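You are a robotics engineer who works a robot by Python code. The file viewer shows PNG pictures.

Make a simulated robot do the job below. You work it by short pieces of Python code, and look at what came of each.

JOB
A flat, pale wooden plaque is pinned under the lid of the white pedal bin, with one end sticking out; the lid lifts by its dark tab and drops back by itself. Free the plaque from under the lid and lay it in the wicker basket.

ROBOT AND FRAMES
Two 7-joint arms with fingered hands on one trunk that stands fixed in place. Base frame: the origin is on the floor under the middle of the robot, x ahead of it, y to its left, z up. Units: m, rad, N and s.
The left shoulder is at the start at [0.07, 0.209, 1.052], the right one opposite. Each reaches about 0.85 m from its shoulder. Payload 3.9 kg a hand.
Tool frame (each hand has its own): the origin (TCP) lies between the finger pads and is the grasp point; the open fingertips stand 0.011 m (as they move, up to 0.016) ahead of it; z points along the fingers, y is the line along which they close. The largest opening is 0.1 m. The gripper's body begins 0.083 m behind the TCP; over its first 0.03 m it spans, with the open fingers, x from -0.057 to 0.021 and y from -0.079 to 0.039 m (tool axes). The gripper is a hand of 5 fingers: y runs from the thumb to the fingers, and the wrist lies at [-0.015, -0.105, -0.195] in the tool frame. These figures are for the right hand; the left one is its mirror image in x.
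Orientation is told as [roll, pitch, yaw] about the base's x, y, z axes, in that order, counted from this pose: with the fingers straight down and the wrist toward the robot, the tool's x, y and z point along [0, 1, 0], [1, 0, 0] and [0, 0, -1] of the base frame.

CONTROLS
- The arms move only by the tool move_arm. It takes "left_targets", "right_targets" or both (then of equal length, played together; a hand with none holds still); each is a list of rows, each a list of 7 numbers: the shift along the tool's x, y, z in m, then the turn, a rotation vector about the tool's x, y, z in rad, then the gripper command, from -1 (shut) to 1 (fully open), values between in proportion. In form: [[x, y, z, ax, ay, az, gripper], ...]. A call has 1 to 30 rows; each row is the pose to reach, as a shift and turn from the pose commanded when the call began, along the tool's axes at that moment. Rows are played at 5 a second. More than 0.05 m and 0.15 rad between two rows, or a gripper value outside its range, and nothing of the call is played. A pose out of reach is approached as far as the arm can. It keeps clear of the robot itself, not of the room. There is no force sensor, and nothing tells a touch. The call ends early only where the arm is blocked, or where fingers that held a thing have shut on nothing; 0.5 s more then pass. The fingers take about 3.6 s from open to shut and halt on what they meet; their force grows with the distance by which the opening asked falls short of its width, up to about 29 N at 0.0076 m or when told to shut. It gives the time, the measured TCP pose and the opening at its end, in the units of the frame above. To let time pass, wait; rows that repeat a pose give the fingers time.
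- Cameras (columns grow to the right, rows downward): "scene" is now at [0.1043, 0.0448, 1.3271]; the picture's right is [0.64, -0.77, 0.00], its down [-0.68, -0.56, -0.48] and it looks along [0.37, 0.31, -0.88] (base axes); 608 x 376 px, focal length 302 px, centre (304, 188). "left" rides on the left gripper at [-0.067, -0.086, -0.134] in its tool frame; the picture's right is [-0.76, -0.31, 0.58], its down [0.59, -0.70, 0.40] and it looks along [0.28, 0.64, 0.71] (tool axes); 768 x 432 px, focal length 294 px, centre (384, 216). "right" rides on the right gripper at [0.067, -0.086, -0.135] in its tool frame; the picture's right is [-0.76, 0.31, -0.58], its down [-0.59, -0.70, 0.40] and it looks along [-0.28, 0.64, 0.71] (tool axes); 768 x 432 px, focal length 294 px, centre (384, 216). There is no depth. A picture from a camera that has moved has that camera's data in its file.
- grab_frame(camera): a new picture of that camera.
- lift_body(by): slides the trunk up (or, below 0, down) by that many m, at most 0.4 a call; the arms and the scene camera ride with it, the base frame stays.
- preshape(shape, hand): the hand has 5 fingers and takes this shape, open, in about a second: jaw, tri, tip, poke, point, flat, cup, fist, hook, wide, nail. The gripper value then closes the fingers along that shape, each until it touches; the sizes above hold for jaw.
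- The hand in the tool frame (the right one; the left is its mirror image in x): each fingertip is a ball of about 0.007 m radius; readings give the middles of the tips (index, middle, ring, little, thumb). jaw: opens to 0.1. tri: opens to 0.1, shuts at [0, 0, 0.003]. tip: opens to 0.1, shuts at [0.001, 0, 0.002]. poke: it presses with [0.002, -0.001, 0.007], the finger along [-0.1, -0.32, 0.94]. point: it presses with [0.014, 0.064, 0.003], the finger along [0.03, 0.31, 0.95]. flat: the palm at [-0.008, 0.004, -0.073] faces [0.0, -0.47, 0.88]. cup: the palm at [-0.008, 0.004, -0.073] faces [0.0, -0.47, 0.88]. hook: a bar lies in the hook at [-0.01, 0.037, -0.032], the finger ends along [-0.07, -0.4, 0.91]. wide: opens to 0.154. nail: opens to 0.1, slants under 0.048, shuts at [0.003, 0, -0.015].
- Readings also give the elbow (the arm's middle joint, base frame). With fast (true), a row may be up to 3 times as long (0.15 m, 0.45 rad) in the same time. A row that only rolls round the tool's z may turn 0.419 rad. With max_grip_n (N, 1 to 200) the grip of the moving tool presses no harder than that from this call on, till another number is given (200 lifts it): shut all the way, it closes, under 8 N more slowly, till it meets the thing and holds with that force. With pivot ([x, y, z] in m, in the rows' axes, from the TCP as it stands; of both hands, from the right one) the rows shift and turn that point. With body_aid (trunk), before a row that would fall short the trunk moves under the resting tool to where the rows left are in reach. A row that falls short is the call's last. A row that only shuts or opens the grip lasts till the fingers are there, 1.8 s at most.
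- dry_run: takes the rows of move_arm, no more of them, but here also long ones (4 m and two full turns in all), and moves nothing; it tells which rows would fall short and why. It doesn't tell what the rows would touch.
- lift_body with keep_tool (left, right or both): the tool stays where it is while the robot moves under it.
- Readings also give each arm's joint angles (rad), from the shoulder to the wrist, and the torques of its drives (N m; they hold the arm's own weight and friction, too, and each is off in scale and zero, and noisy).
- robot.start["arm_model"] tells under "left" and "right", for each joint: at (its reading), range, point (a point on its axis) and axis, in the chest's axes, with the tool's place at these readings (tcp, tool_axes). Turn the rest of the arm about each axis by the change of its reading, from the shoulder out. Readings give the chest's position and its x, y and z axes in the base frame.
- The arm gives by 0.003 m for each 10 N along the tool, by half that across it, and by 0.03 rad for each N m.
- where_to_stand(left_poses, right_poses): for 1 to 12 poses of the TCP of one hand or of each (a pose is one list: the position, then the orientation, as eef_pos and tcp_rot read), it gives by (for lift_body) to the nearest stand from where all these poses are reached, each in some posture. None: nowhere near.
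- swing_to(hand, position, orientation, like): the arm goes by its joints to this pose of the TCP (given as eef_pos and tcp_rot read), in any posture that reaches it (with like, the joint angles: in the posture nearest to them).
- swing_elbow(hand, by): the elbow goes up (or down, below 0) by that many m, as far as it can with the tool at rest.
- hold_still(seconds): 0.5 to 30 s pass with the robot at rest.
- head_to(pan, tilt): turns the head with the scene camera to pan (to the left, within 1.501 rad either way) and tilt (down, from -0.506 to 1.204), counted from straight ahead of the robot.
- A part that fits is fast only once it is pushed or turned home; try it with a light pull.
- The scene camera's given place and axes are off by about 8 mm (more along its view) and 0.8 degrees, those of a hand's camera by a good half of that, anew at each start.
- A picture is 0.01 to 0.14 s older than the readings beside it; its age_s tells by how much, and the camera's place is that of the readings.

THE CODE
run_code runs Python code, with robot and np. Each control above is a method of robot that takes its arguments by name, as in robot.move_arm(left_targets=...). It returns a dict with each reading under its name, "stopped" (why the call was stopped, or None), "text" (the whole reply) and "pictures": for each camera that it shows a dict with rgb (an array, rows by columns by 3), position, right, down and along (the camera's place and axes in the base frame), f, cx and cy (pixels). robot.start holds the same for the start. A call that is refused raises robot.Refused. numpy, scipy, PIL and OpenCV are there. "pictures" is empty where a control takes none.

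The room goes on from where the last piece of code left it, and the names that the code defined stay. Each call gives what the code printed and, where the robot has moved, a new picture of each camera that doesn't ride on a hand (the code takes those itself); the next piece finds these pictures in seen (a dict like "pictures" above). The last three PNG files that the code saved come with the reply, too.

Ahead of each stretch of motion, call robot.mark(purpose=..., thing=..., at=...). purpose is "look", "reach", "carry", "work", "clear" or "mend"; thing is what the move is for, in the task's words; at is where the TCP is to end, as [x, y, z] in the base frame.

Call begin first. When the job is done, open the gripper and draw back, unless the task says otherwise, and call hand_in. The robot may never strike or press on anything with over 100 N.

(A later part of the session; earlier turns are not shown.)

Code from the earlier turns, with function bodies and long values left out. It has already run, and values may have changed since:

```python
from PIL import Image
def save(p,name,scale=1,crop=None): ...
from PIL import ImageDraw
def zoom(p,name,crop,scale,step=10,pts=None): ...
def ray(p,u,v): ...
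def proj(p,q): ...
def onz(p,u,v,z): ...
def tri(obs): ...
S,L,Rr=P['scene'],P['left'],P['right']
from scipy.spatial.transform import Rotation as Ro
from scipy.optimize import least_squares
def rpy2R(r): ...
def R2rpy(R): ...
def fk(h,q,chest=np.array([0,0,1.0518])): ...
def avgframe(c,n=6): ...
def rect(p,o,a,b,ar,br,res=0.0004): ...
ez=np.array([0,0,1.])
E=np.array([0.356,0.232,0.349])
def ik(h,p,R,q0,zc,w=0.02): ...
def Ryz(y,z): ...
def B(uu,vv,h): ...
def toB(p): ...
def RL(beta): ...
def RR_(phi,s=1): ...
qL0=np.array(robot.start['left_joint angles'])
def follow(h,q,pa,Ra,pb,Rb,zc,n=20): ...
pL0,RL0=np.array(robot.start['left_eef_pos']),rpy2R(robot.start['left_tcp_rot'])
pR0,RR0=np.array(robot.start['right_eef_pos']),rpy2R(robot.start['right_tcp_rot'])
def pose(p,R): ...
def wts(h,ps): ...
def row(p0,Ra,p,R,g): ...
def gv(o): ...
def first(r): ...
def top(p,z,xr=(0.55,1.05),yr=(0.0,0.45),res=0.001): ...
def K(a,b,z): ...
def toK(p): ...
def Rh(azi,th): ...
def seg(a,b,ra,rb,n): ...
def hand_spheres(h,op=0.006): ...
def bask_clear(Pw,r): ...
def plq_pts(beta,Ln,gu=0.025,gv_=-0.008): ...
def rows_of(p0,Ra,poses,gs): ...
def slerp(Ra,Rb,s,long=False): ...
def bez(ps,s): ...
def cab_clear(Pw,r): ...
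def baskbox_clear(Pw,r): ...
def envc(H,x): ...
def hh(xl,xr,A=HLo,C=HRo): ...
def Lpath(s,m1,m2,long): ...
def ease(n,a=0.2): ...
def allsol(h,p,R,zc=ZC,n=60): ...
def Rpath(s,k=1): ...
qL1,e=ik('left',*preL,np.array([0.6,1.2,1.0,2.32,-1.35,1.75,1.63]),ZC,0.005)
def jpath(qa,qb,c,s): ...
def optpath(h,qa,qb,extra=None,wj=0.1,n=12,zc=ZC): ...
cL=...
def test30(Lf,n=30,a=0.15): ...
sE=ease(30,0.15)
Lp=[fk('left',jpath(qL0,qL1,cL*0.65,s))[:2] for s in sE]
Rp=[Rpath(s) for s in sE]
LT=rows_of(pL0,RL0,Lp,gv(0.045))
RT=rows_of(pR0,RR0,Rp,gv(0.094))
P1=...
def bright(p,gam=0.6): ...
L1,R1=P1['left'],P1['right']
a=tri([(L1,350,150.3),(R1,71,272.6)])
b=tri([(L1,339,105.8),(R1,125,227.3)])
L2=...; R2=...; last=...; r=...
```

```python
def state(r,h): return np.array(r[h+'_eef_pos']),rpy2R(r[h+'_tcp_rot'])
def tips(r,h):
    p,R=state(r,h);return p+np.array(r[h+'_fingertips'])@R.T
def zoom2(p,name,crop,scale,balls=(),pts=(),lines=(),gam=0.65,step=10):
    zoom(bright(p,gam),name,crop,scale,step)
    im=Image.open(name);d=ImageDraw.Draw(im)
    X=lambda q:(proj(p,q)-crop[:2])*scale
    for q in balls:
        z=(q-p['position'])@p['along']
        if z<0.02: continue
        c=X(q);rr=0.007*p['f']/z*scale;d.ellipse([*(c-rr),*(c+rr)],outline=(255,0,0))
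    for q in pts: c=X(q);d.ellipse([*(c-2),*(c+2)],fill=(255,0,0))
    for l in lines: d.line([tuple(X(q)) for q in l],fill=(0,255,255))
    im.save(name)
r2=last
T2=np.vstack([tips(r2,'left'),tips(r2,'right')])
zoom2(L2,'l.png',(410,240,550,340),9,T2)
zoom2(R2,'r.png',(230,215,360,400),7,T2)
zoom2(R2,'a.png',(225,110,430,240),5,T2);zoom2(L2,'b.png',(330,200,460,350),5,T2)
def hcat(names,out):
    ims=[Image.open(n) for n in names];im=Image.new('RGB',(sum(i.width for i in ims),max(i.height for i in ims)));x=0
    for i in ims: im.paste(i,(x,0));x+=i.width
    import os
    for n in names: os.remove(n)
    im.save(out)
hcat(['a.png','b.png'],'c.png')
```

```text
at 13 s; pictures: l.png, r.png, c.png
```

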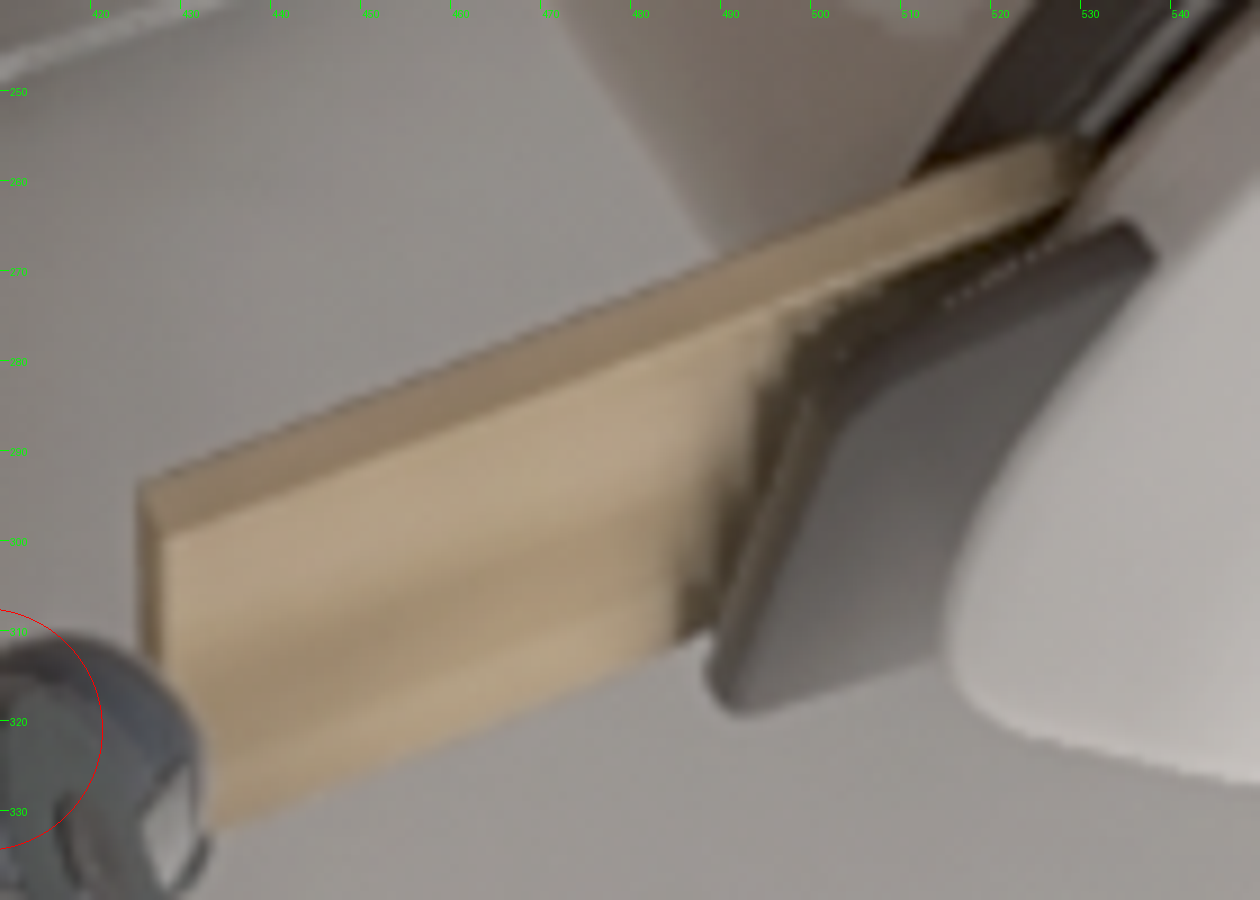

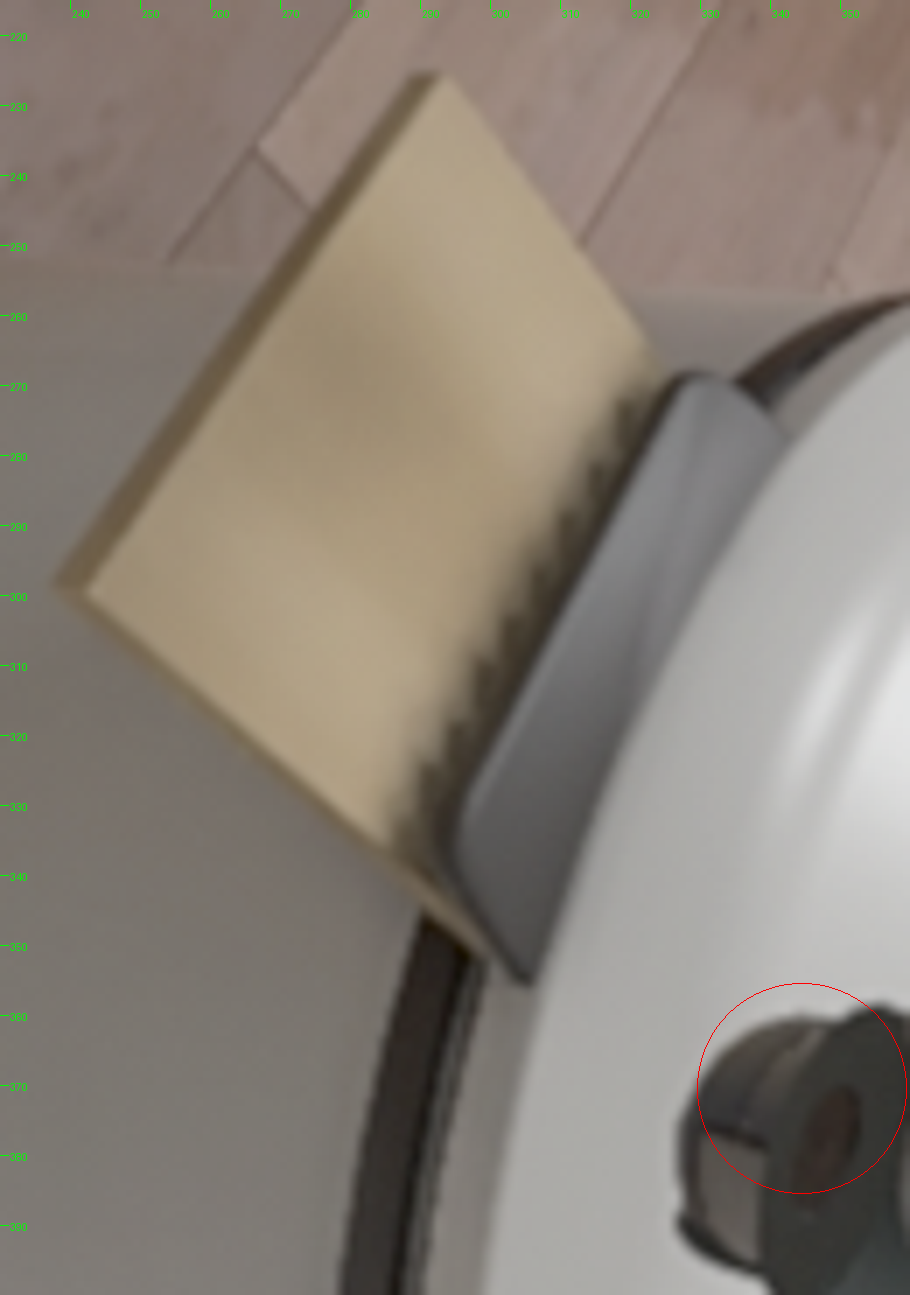

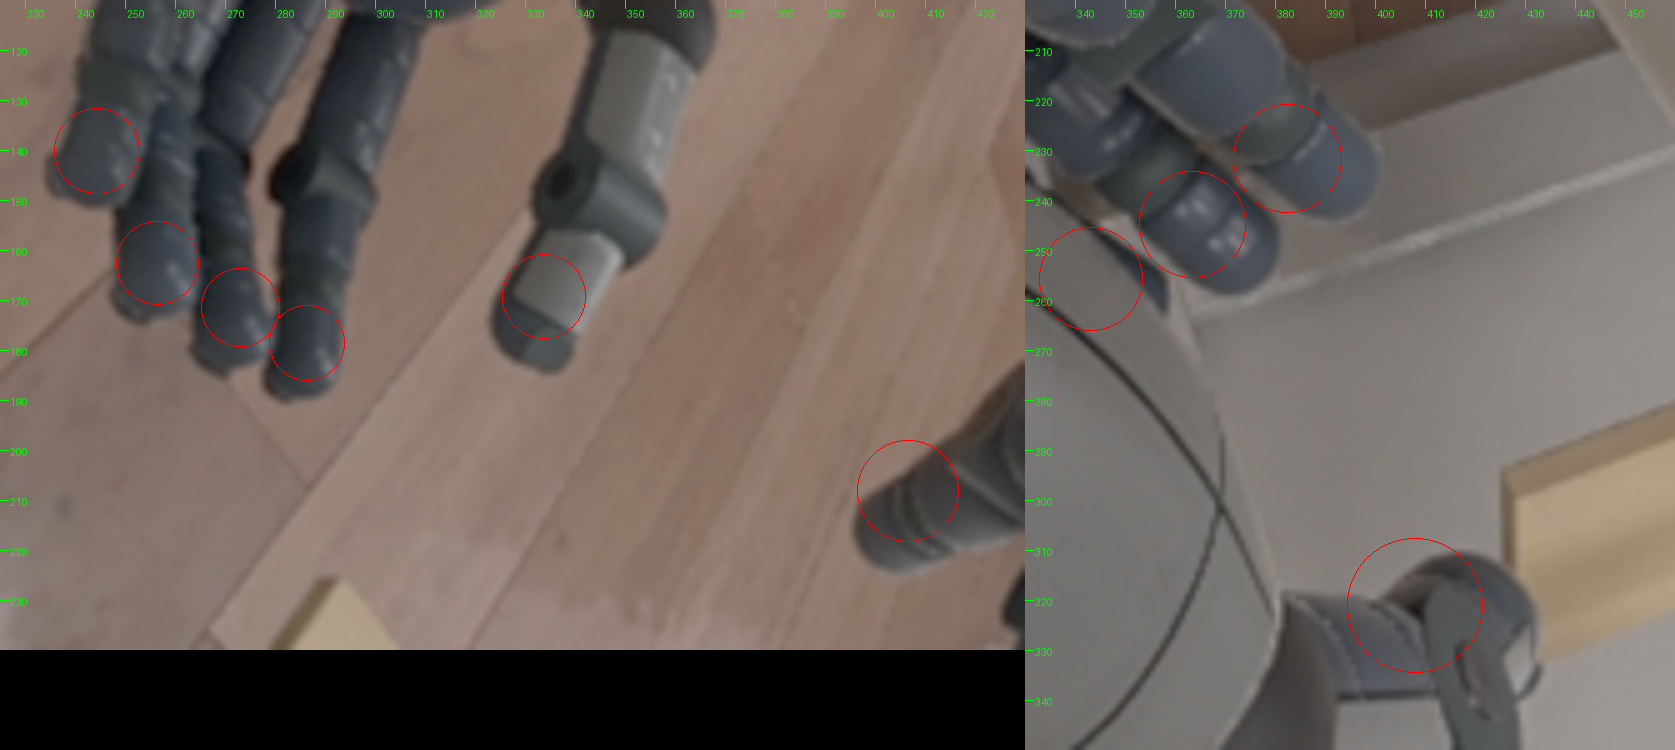

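```python
views={'S':('scene',S),'L':('left',L),'R':('right',Rr),'L1':('left',L1),'R1':('right',R1),'L2':('left',L2),'R2':('right',R2)}
obs={'A':{'S':(317.3,242),'L':(702.3,360.3),'R':(58,303),'L1':(350,150.3),'R1':(71,272.6),'R2':(242,300)},
'B':{'S':(299,252.3),'L':(699,400),'L1':(339,105.8),'R1':(125,227.3),'L2':(428,299.8),'R2':(293,225)},
'Bb':{'L2':(425.2,293.5),'R2':(288.7,225.2)},
'tB':{'L1':(397.5,91.5),'R1':(177.5,263),'L2':(538.6,268.7)},
'tA':{'L1':(402,139.8),'R1':(132.5,312),'R2':(306.3,356),'S':(307,222),'L':(648,342.5),'R':(59.8,258.8)},
'knob':{'S':(317,90.5),'R':(262/1.5,68/1.5),'L':(744/1.5,287/1.5),'L1':(979/1.5,457/1.5)},
'cabc':{'S':(429,168),'R':(373/1.5,408/1.5)},
'bk1':{'S':(408,122.5),'R':(260,167)},'bk2':{'S':(351.5,72.5),'L':(824/1.5,201/1.5)}}
known=[('L2',T2[0],(391.5,234.5)),('L2',T2[1],(370.8,248.8)),('L2',T2[4],(418.5,323.5)),('R2',T2[0],(285,182.5)),('R2',T2[1],(270.5,177)),('R2',T2[2],(255.5,165.5)),('R2',T2[3],(243,142.5)),('R2',T2[4],(331.5,175)),('R2',T2[5],(404.5,215)),('R2',T2[9],(342,376))]
def corr(p,c):
    M=np.array([p['right'],p['down'],p['along']]).T;q=dict(p);q['position']=p['position']+M@c[:3]
    M2=M@Ro.from_rotvec(c[3:6]).as_matrix();q['right'],q['down'],q['along']=M2.T;return q
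def bundle():
    cams=['scene','left','right'];vn=list(views);pn=list(obs)
    X0=np.array([tri([(views[k][1],*uv) for k,uv in obs[n].items()])[0] for n in pn])
    sg=np.array([[.006]*3+[.01]*3,[.004]*3+[.006]*3,[.004]*3+[.006]*3])
    def un(x): return x[:18].reshape(3,6),x[18:18+6*len(vn)].reshape(-1,6),x[18+6*len(vn):].reshape(-1,3)
    def f(x):
        C,N,X=un(x);V={k:corr(views[k][1],C[cams.index(views[k][0])]+N[i]) for i,k in enumerate(vn)}
        r=[(proj(V[k],X[j])-uv)/0.6 for j,n in enumerate(pn) for k,uv in obs[n].items()]+[(proj(V[k],q)-uv)/1.8 for k,q,uv in known]
        return np.r_[np.ravel(r),(C/sg).ravel(),(N/([.0006]*3+[.0015]*3)).ravel()]
    s=least_squares(f,np.r_[np.zeros(18+6*len(vn)),X0.ravel()],loss='soft_l1',f_scale=2)
    C,N,X=un(s.x);print('rms',np.sqrt((s.fun**2).mean()),np.abs(s.fun).max());print(C)
    V={k:corr(views[k][1],C[cams.index(views[k][0])]+N[i]) for i,k in enumerate(vn)}
    for k,q,uv in known: print(k,(proj(V[k],q)-uv).round(1),end=' ')
    print()
    return dict(zip(cams,C)),V,dict(zip(pn,X))
CC,V,X=bundle()
for n in X: print(n,X[n],toB(X[n]))
```

```text
rms 0.46219247010039877 1.5702178193387795
[[ 0.0017  0.0051 -0.0012  0.0129 -0.0032 -0.0029]
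 [-0.0046 -0.0009  0.0021  0.003  -0.0033  0.0023]
 [ 0.0018 -0.0044 -0.0012 -0.0035 -0.0041  0.0022]]
L2 [-0.7 -0.5] L2 [ 0.7 -1.4] L2 [0.2 1.5] R2 [0.6 0.2] R2 [ 1.9 -1.1] R2 [0.2 1.8] R2 [0.5 2.8] R2 [ 1. -1.] R2 [-0.1 -1.4] R2 [-0.1  1.3] 
A [0.3931 0.2262 0.3527] [0.0078 0.0367 0.0037]
B [0.3276 0.2519 0.3509] [ 0.0084 -0.0336  0.0019]
Bb [0.3279 0.2519 0.346 ] [ 0.0085 -0.0334 -0.003 ]
tB [0.3537 0.3269 0.3587] [ 0.0877 -0.0361  0.0097]
tA [0.4248 0.2982 0.3599] [0.0865 0.0405 0.0109]
knob [0.6858 0.4774 0.6575] [0.3473 0.2199 0.3085]
cabc [0.5416 0.0613 0.7889] [-0.0928  0.2344  0.4399]
bk1 [0.6091 0.1584 0.8053] [0.022  0.2627 0.4563]
bk2 [0.6731 0.3589 0.795 ] [0.2321 0.2505 0.446 ]
at 13 s; pictures: none, as the robot has not moved
```

```python
# line fit: each observed pixel lies on the projection of a model edge
def model(x):
    e0=x[:3];a=x[3];uu=np.array([np.cos(a),np.sin(a),x[4]]);vv=np.array([np.sin(a),-np.cos(a),0])
    M=lambda p,q,h:e0+p*uu+q*vv+h*ez
    w,t,uf,ht,tt,wr,wf,sl=x[5:13]
    ur=0.079
    return {'nearTop':(M(0,-w,0),M(.07,-w,0)),'nearBot':(M(0,-w,-t),M(.07,-w,-t)),'farTop':(M(0,w,0),M(.07,w,0)),'farBot':(M(0,w,-t),M(.07,w,-t)),'endTop':(M(0,-w,0),M(0,w,0)),'endBot':(M(0,-w,-t),M(0,w,-t)),
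     'tFrontTop':(M(uf,-wf,ht+sl),M(uf,wf,ht+sl)),'tFrontBot':(M(uf,-wf,ht+sl-tt),M(uf,wf,ht+sl-tt)),'tNearTop':(M(uf,-wf,ht+sl),M(ur,-wr,ht)),'tNearBot':(M(uf,-wf,ht+sl-tt),M(ur,-wr,ht-tt)),'tFarTop':(M(uf,wf,ht+sl),M(ur,wr,ht))}
l2=lambda X,Y:('L2',(410+X/9,240+Y/9));r2_=lambda X,Y:('R2',(230+X/7,215+Y/7));l1=lambda X,Y:('L1',(330+X/12,75+Y/12));r1=lambda X,Y:('R1',(65+X/10,220+Y/10))
LO={'nearTop':[l2(162,538),l2(600,371),l2(900,260),r2_(441,70),r2_(660,355),r1(600,73),r1(945,360)],
'nearBot':[l2(137,482),l2(718,257),l2(905,182)],
'farTop':[l2(215,835),l2(670,648),r2_(85,596),r2_(400,860),l1(240,903),l1(665,780),r1(60,526)],
'farBot':[r2_(52,584),r2_(425,908)],
'endTop':[l2(162,538),l2(162,660),r2_(441,70),r2_(85,596),l1(108,370),l1(240,903)],
'endBot':[l2(137,482),l2(138,650),r2_(411,72),r2_(52,584)],
'tFrontTop':[l2(832,440),l2(728,680),r2_(676,390),r2_(467,815),l1(615,330),l1(665,750),r1(940,375),r1(570,740)],
'tFrontBot':[l2(808,415),l2(707,660)],
'tNearTop':[l2(900,378),l2(1157,258),r2_(735,383),r2_(790,438),r1(1000,367),r1(1120,428),l1(660,265),l1(805,198)],
'tNearBot':[l2(880,330),l2(1125,217)],
'tFarTop':[l2(770,712),l2(942,657),r2_(470,885),r2_(534,985),l1(730,791),l1(860,778),r1(570,815),r1(675,918)]}
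def f(x):
    m=model(x);r=[]
    for n,o in LO.items():
        for k,uv in o:
            a,b=proj(V[k],m[n][0]),proj(V[k],m[n][1]);d=(b-a)/np.linalg.norm(b-a);w=np.array(uv)-a
            r.append(d[0]*w[1]-d[1]*w[0])
    return np.array(r)
s=least_squares(f,[0.360,0.239,0.3515,np.radians(68.6),0,0.035,0.005,0.055,0.009,0.004,0.038,0.034,0]);xm=s.x
print(xm,np.degrees(xm[3]),np.sqrt((s.fun**2).mean()))
m=list(model(xm).values())
zoom2(V['L2'],'l.png',(410,240,550,340),8,T2,lines=m);zoom2(V['R2'],'r.png',(230,215,360,400),5,T2,lines=m)
```

```text
[ 0.3603  0.2392  0.3515  1.1999 -0.0216  0.0348  0.0053  0.0541  0.0092
  0.0039  0.0384  0.0336 -0.0005] 68.74646442322371 0.5196061391128131
at 13 s; pictures: l.png, r.png
```

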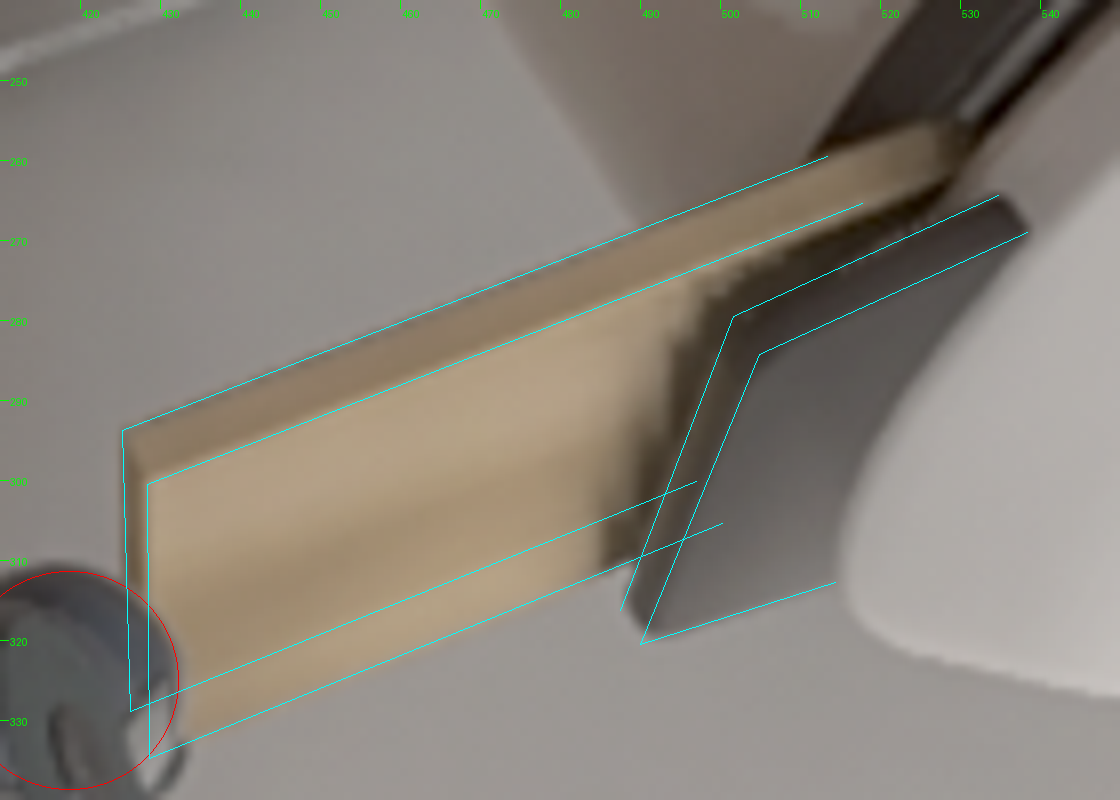

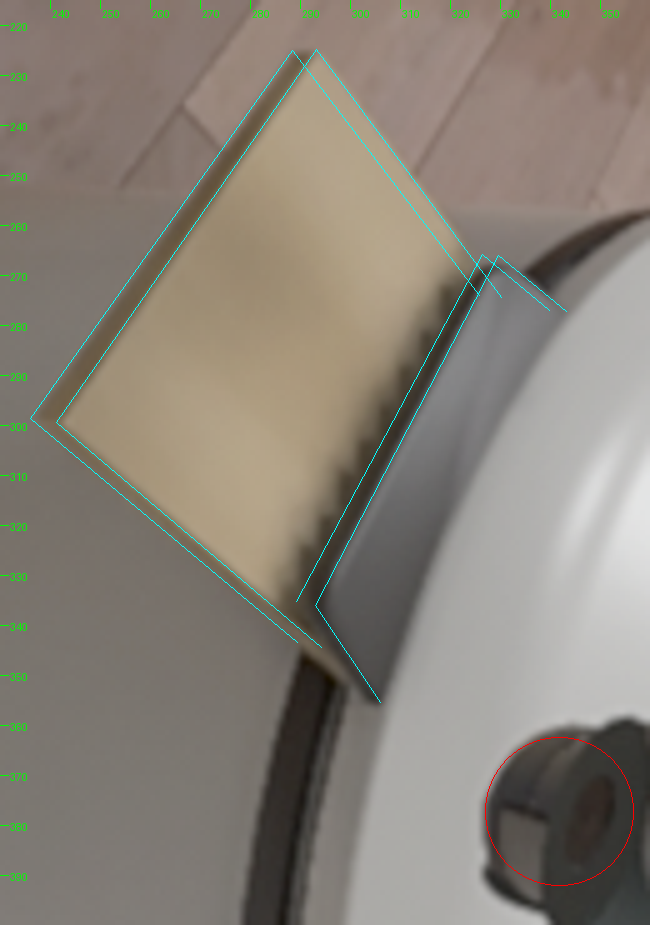

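```python
E_old=E.copy()
az=xm[3];u=np.array([np.cos(az),np.sin(az),0]);v=np.array([np.sin(az),-np.cos(az),0]);E=np.array([xm[0],xm[1],0.3483])
def cab_clear(Pw,r):
    k=(Pw-np.array([0.5416,0.0613,0]))@np.array([u,v,ez]).T
    d=np.stack([np.maximum(-k[:,0],0),np.maximum(-k[:,1],0),np.maximum(Pw[:,2]-0.795,0)],1)
    return np.linalg.norm(d,axis=1)-r
gL=(B(0.029,-0.008,0),RL(60));Rg=RR_(31,-1);gR=(B(0.068,0,0.009)-Rg@np.array([0.001,-0.0005,0.002]),Rg)
def lin(a,b,n,e=0.35): return [(a[0]+(b[0]-a[0])*s,slerp(a[1],b[1],s)) for s in ease(n,e)]
sl,sr=state(last,'left'),state(last,'right')
nR=(gR[0]-0.022*Rg[:,2],Rg)
up=(gR[0]+0.004*u+0.045*ez,Rg)
r=robot.dry_run(left_targets=rows_of(*sl,[gL]*3+[(gL[0]-d*u,gL[1]) for d in (0.05,0.1,0.15,0.2,0.25)],-0.8),right_targets=rows_of(*sr,[nR,gR]+[up]*6,0.8));print(first(r))
if 'every row' in r['text']:
    robot.mark(purpose='reach',thing='the plaque (left hand) and the dark tab of the lid (right hand)',at=[float(x) for x in gL[0]])
    r=robot.move_arm(left_targets=rows_of(*sl,lin(sl,gL,8),gv(0.024)),right_targets=rows_of(*sr,lin(sr,nR,8),gv(0.088)));print(r['text']);last=r
def look(n=3):
    return {c:corr(avgframe(c,n),CC[c]) for c in ('left','right')}
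P3=look();r3=last;T3=np.vstack([tips(last,'left'),tips(last,'right')])
zoom2(P3['left'],'l.png',(280,150,620,432),4,T3,lines=m,step=20);zoom2(P3['right'],'r.png',(240,110,520,420),4,T3,lines=m,step=20)
print(np.array([toB(t) for t in T3]))
```

```text
every row is in reach
time: 14.7
left_eef_pos: [0.3637, 0.2684, 0.3491]
left_tcp_rot: [-2.33, 1.567, 0.962]
left_opening: 0.0235
left_shape: jaw
left_fingertips: [[-0.0057, 0.019, 0.0039], [0.0112, 0.0185, 0.0032], [0.0262, 0.0195, 0.0006], [0.0421, 0.0212, -0.0111], [-0.0006, -0.0201, 0.0032]]
left_joint angles: [0.827, 1.267, 1.037, 2.251, -1.037, 1.491, 1.705]
left_joint torques: [4.82, 5.26, 2.35, 4.64, -0.85, 0.02, -0.06]
left_elbow: [0.1402, 0.4768, 0.6753]
right_eef_pos: [0.3803, 0.29, 0.3785]
right_tcp_rot: [-0.544, -0.002, 2.775]
right_opening: 0.0876
right_shape: tip
right_fingertips: [[0.0017, 0.0501, 0.0004], [-0.0088, -0.0123, -0.0317], [-0.023, -0.0171, -0.0412], [-0.0334, -0.0165, -0.0496], [0.0005, -0.0521, 0.003]]
right_joint angles: [1.525, -0.332, 0.883, 1.025, 0.061, -0.836, -2.22]
right_joint torques: [14.17, -0.03, 6.55, -2.92, 0.71, 0.16, 0.04]
right_elbow: [0.3304, -0.0914, 0.7294]
left joints allow a turn about the tool's z of: [5.236, -0.698]
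right joints allow a turn about the tool's z of: [2.443, -0.349]
trunk travel left (down, up): [-0.403, 0.437]
chest position: [-0.0005, 0.0005, 0.7608]
chest axes: [[1.0, 0.0, 0.0001], [0.0, 1.0, 0.0], [-0.0001, 0.0, 1.0]]
head pan, tilt: [0.691, 1.068]
[[ 0.0354 -0.0069 -0.0182]
 [ 0.0204  0.001  -0.0177]
 [ 0.0061  0.0062 -0.0188]
 [-0.0135  0.0039 -0.0205]
 [ 0.0305 -0.005   0.0209]
 [ 0.0531 -0.0499  0.0291]
 [ 0.0458  0.0126  0.0619]
 [ 0.053   0.0174  0.0773]
 [ 0.0576  0.0168  0.0899]
 [ 0.0559  0.0523  0.0273]]
at 15 s; pictures: scene, l.png, r.png
```

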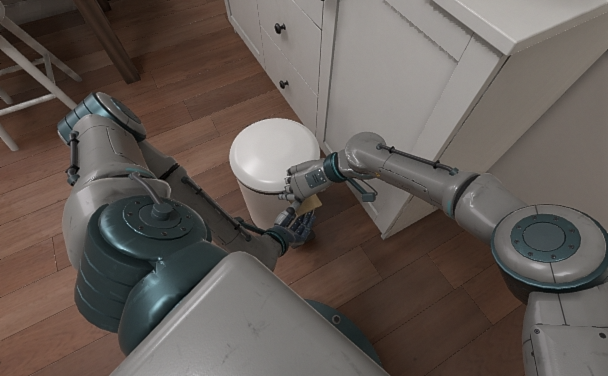

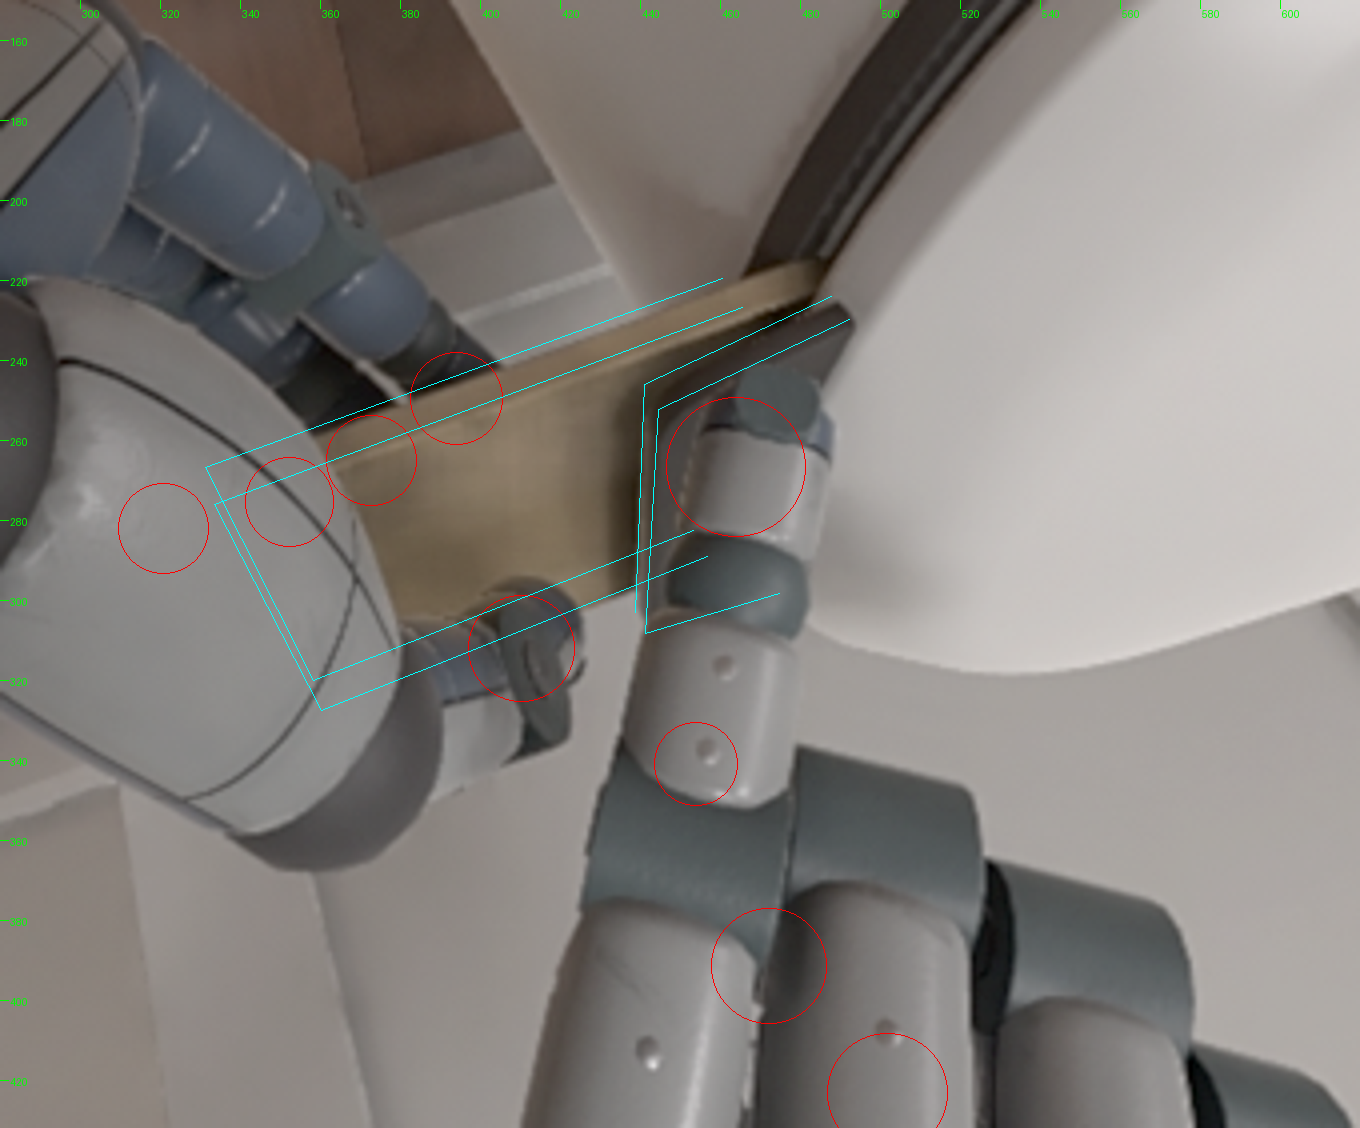

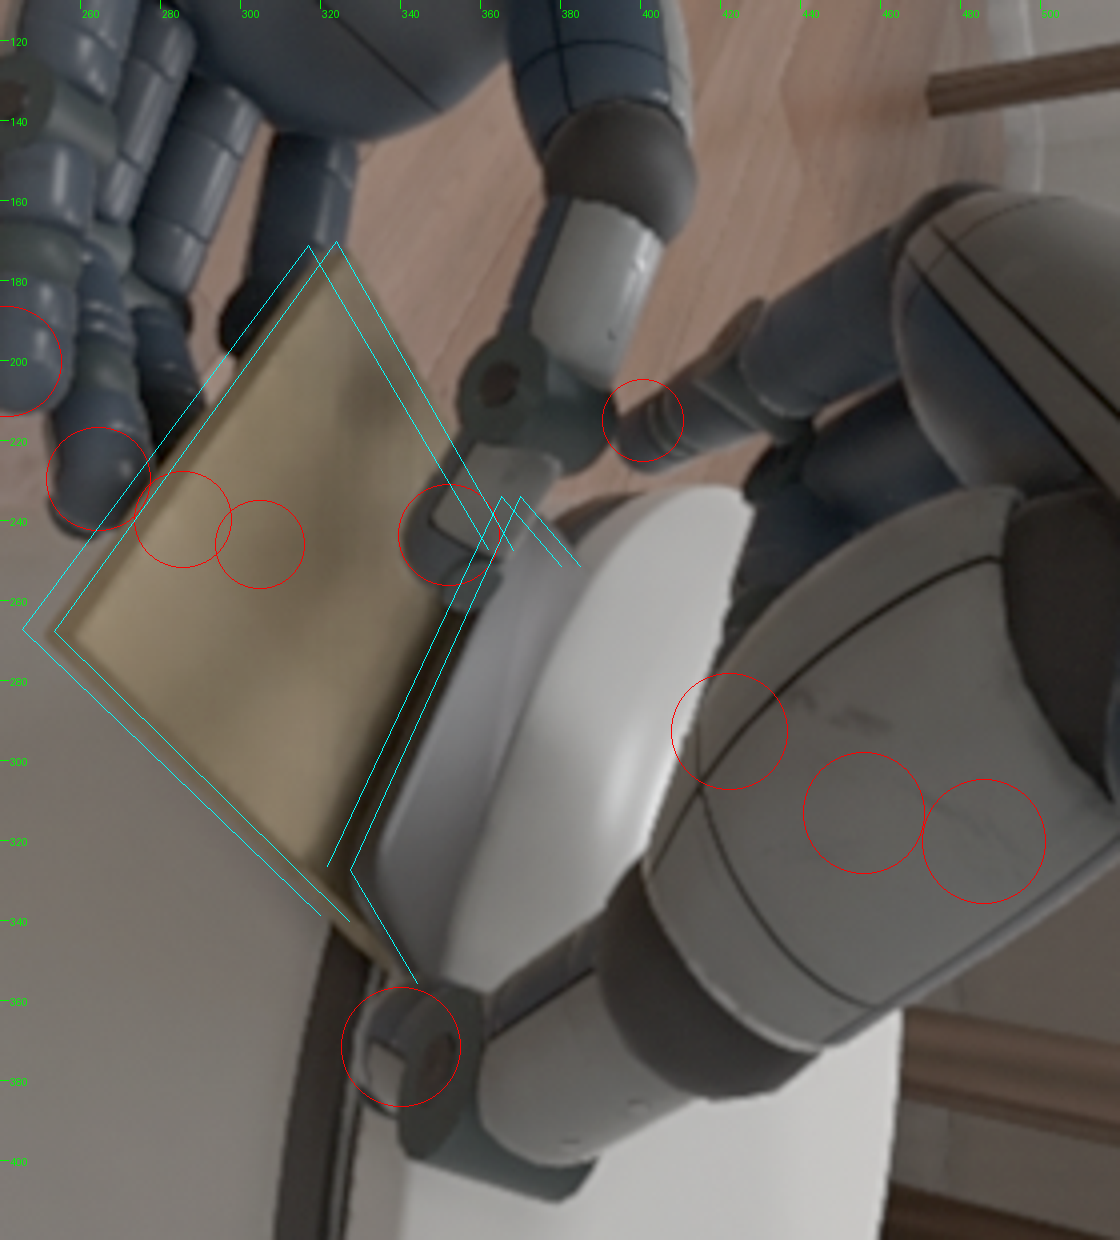

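```python
zoom2(P3['left'],'l.png',(420,200,520,300),9);zoom2(P3['right'],'r.png',(245,160,425,380),6)
```

```text
at 15 s; pictures: l.png, r.png
```

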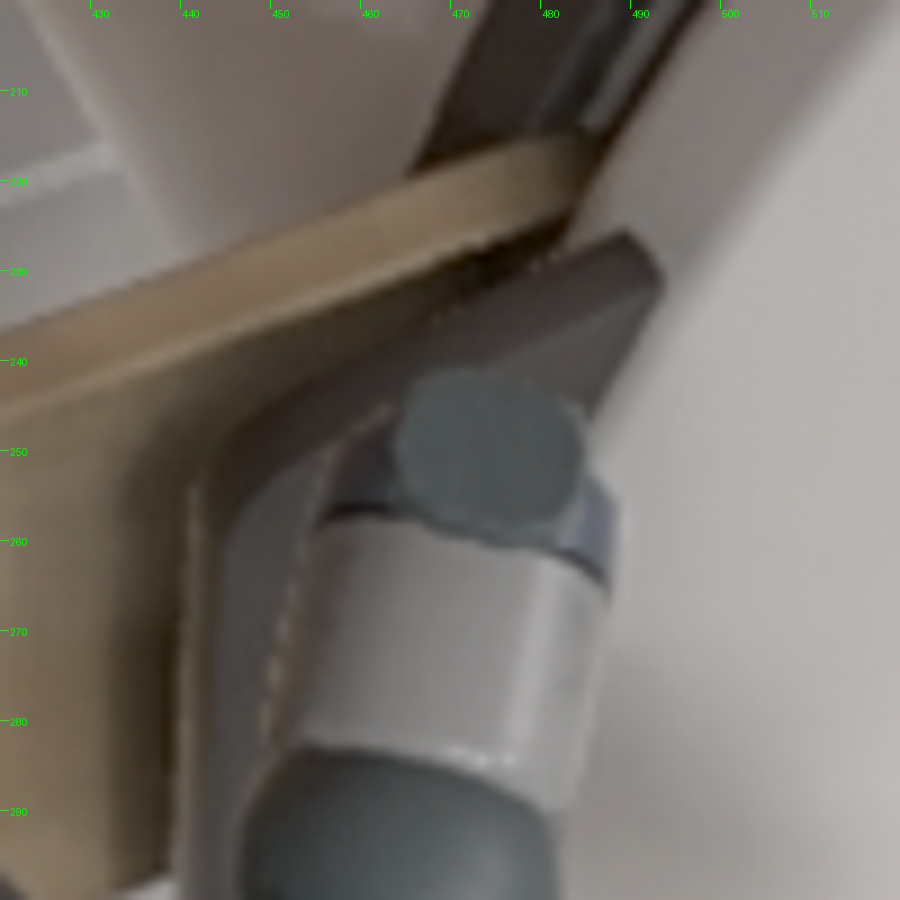

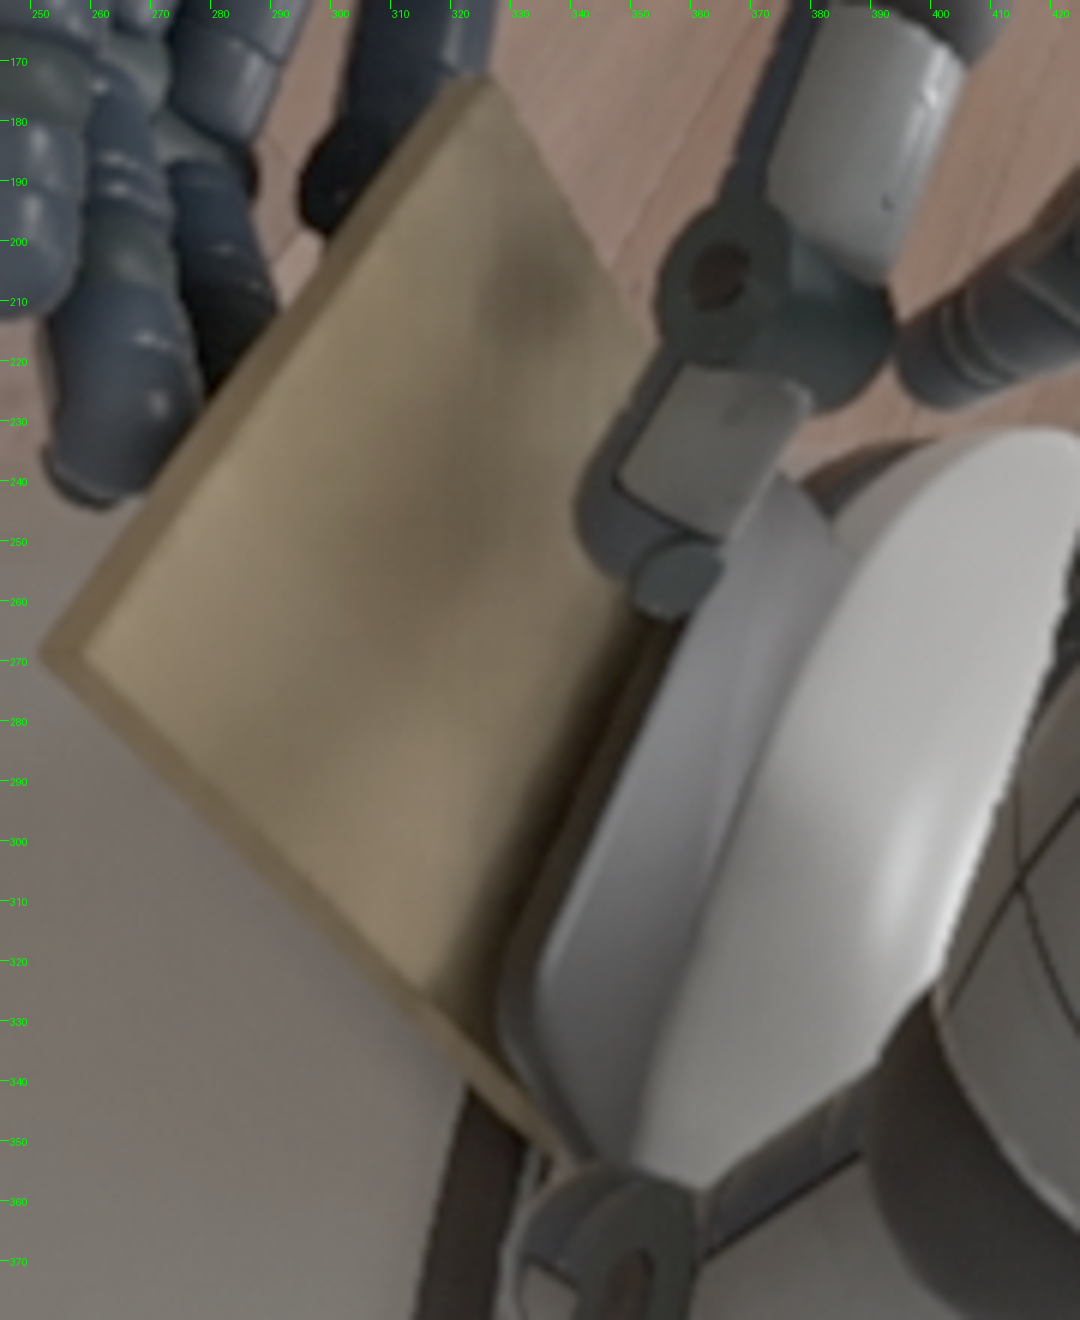

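```python
raw={'L1':L1,'R1':R1,'L2':L2,'R2':R2,'L3':avgframe('left',1),'R3':avgframe('right',1)}
l3=lambda X,Y:('L3',(420+X/9,200+Y/9));r3_=lambda X,Y:('R3',(245+X/6,160+Y/6))
LO3={'nearTop':[l3(0,415),l3(450,255),r3_(493,78),r3_(650,345)],'nearBot':[l3(0,335),l3(410,175)],'farTop':[r3_(80,657),r3_(450,1025),l3(165,878)],'farBot':[r3_(34,655),r3_(470,1085)],
'endTop':[r3_(493,78),r3_(80,657)],'endBot':[r3_(452,78),r3_(34,655)],'tFrontTop':[r3_(690,615),r3_(540,970),l3(222,560),l3(215,800)],'tFrontBot':[r3_(640,660),r3_(510,950),l3(190,520),l3(172,860)],
'tNearTop':[l3(400,405),l3(667,282),r3_(800,485),r3_(845,548)],'tNearBot':[l3(400,335),l3(627,231)],'tFarTop':[r3_(550,1060),r3_(608,1160)]}
LA={n:LO[n]+LO3.get(n,[]) for n in LO}
RD={'2':r2,'3':r3}
FT=[('L2','L',0,(391.5,234.5)),('L2','L',1,(370.8,248.8)),('L2','L',4,(418.5,323.5)),('R2','L',0,(285,182.5)),('R2','L',1,(270.5,177)),('R2','L',2,(255.5,165.5)),('R2','L',3,(243,142.5)),('R2','L',4,(331.5,175)),('R2','R',0,(404.5,215)),('R2','R',4,(342,376)),
('L3','L',4,(412,308)),('L3','R',0,(471,262)),('R3','L',2,(265,230.5)),('R3','L',4,(353,245.5)),('R3','R',0,(403.5,218)),('R3','R',4,(344,369.5))]
def fit():
    vn=list(raw)
    def un(x): return x[:13],x[13:25].reshape(2,6),dict(zip(vn,x[25:].reshape(-1,6)))
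    def Tr(k,N,q): c=E;return Ro.from_rotvec(N[k][3:]).apply(q-c)+c+N[k][:3]
    def cams(C,N):
        W={}
        for k in vn:
            p=corr(raw[k],C[0 if k[0]=='L' else 1]);Q=Ro.from_rotvec(N[k][3:]);p['position']=Tr(k,N,p['position'])
            for a in ('right','down','along'): p[a]=Q.apply(p[a])
            W[k]=p
        return W
    def f(x):
        xm_,C,N=un(x);W=cams(C,N);m=model(xm_);r=[]
        for n,o in LA.items():
            for k,uv in o:
                a,b=proj(W[k],m[n][0]),proj(W[k],m[n][1]);d=(b-a)/np.linalg.norm(b-a);w=np.array(uv)-a
                r.append((d[0]*w[1]-d[1]*w[0])/0.5)
        for k,h,i,uv in FT:
            q=Tr(h+k[1],N,tips(RD[k[1]],'left' if h=='L' else 'right')[i]);r+=list((proj(W[k],q)-uv)/2)
        return np.r_[r,(C/([.004]*3+[.006]*3)).ravel(),(np.array(list(N.values()))/([.001]*3+[.003]*3)).ravel()]
    s=least_squares(f,np.r_[xm,CC['left'],CC['right'],np.zeros(6*len(vn))],loss='soft_l1',f_scale=2,x_scale=0.001)
    xm_,C,N=un(s.x);print('rms',np.sqrt((s.fun**2).mean()));print(xm_,np.degrees(xm_[3]));print(C);print({k:N[k][:3] for k in N})
    return xm_,C,N,Tr
xm3,C3,N3,Tr=fit()
E3=np.array([xm3[0],xm3[1],xm3[2]+0.029*xm3[4]-xm3[6]/2])
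tabz=xm3[2]+0.068*xm3[4]+xm3[8]+xm3[12]/2-xm3[9]/2
print('E3',E3,'tab mid z',tabz)
for h in ('left','right'):
    print(h,np.array([toB(Tr(h[0].upper()+'3',N3,t)-E3+E) for t in tips(r3,h)]))
```

```text
rms 0.7345125122440209
[ 0.3603  0.2384  0.3528  1.2038 -0.0184  0.0349  0.0053  0.054   0.0091
  0.004   0.0383  0.0338 -0.0002] 68.97052493527492
[[-0.0053 -0.0001  0.0009  0.0033 -0.0004 -0.0006]
 [-0.0003 -0.0049 -0.0042 -0.0003  0.0039 -0.0007]]
{'L1': array([ 0.0001, -0.0005, -0.0004]), 'R1': array([ 0.0007, -0.0002,  0.    ]), 'L2': array([ 0.0002, -0.0007,  0.0005]), 'R2': array([-0.0001,  0.0014,  0.0008]), 'L3': array([-0.0002, -0.0004, -0.0004]), 'R3': array([-0.0006,  0.0006, -0.0005])}
E3 [0.3603 0.2384 0.3496] tab mid z 0.3584968775388822
left [[ 0.0357 -0.0072 -0.0199]
 [ 0.0207  0.0006 -0.0194]
 [ 0.0064  0.0058 -0.0205]
 [-0.0132  0.0036 -0.0223]
 [ 0.0307 -0.0054  0.0192]]
right [[ 0.0543 -0.051   0.0273]
 [ 0.0469  0.0116  0.06  ]
 [ 0.0542  0.0164  0.0754]
 [ 0.0588  0.0158  0.088 ]
 [ 0.057   0.0512  0.0254]]
at 15 s; pictures: none, as the robot has not moved
```

```python
E=E3.copy();xm=xm3;m=list(model(xm).values());CC['left'],CC['right']=C3
sl,sr=state(last,'left'),state(last,'right')
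tR=(sr[0]+0.012*u-0.0172*ez,sr[1])
robot.mark(purpose='reach',thing='the plaque (left hand) and the dark tab of the lid (right hand)',at=[float(x) for x in tR[0]])
r=robot.move_arm(left_targets=[[0,0,0,0,0,0,-1]]*5,right_targets=rows_of(*sr,lin(sr,tR,5),gv(0.088)),max_grip_n=20);print(r['text']);last=r
def show(cl=(300,150,620,400),cr=(240,140,520,420),sc=4,ln=True):
    P=look();T=np.vstack([tips(last,'left'),tips(last,'right')])[[0,1,2,4,5,9]]
    zoom2(P['left'],'l.png',cl,sc,T,lines=m if ln else (),step=20);zoom2(P['right'],'r.png',cr,sc,T,lines=m if ln else (),step=20)
    print(np.array([toB(t) for t in T]));return P
P4=show()
```

```text
time: 16.2
left_eef_pos: [0.3634, 0.2684, 0.3488]
left_tcp_rot: [-2.034, 1.569, 1.261]
left_opening: 0.0086
left_shape: jaw
left_fingertips: [[-0.006, 0.0105, 0.0029], [0.0115, 0.0068, 0.004], [0.0276, 0.0073, 0.0004], [0.0417, 0.0063, -0.0119], [0.0001, -0.0118, 0.003]]
left_joint angles: [0.827, 1.265, 1.037, 2.25, -1.038, 1.491, 1.705]
left_joint torques: [4.9, 4.92, 2.82, 4.44, -0.89, 0.06, -0.09]
left_elbow: [0.1436, 0.4744, 0.6743]
right_eef_pos: [0.3837, 0.3034, 0.3605]
right_tcp_rot: [-0.544, 0.0, 2.775]
right_opening: 0.0876
right_shape: tip
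right_fingertips: [[0.0017, 0.0501, 0.0004], [-0.0088, -0.0123, -0.0317], [-0.023, -0.0171, -0.0412], [-0.0334, -0.0165, -0.0496], [0.0005, -0.0521, 0.003]]
right_joint angles: [1.415, -0.377, 0.913, 0.878, -0.021, -0.897, -2.182]
right_joint torques: [14.21, -1.05, 6.37, -2.26, 0.77, 0.2, 0.08]
right_elbow: [0.323, -0.0827, 0.7042]
left joints allow a turn about the tool's z of: [5.236, -0.698]
right joints allow a turn about the tool's z of: [2.269, 0.0]
trunk travel left (down, up): [-0.403, 0.437]
chest position: [-0.0004, 0.0005, 0.7612]
chest axes: [[1.0, 0.0, 0.0], [0.0, 1.0, 0.0], [0.0, 0.0, 1.0]]
head pan, tilt: [0.691, 1.068]
[[ 0.0357 -0.0085 -0.0113]
 [ 0.0211  0.0012 -0.0076]
 [ 0.0054  0.0061 -0.0081]
 [ 0.0304 -0.0054  0.011 ]
 [ 0.0676 -0.0519  0.0097]
 [ 0.0704  0.0503  0.0081]]
at 16 s; pictures: scene, l.png, r.png
```

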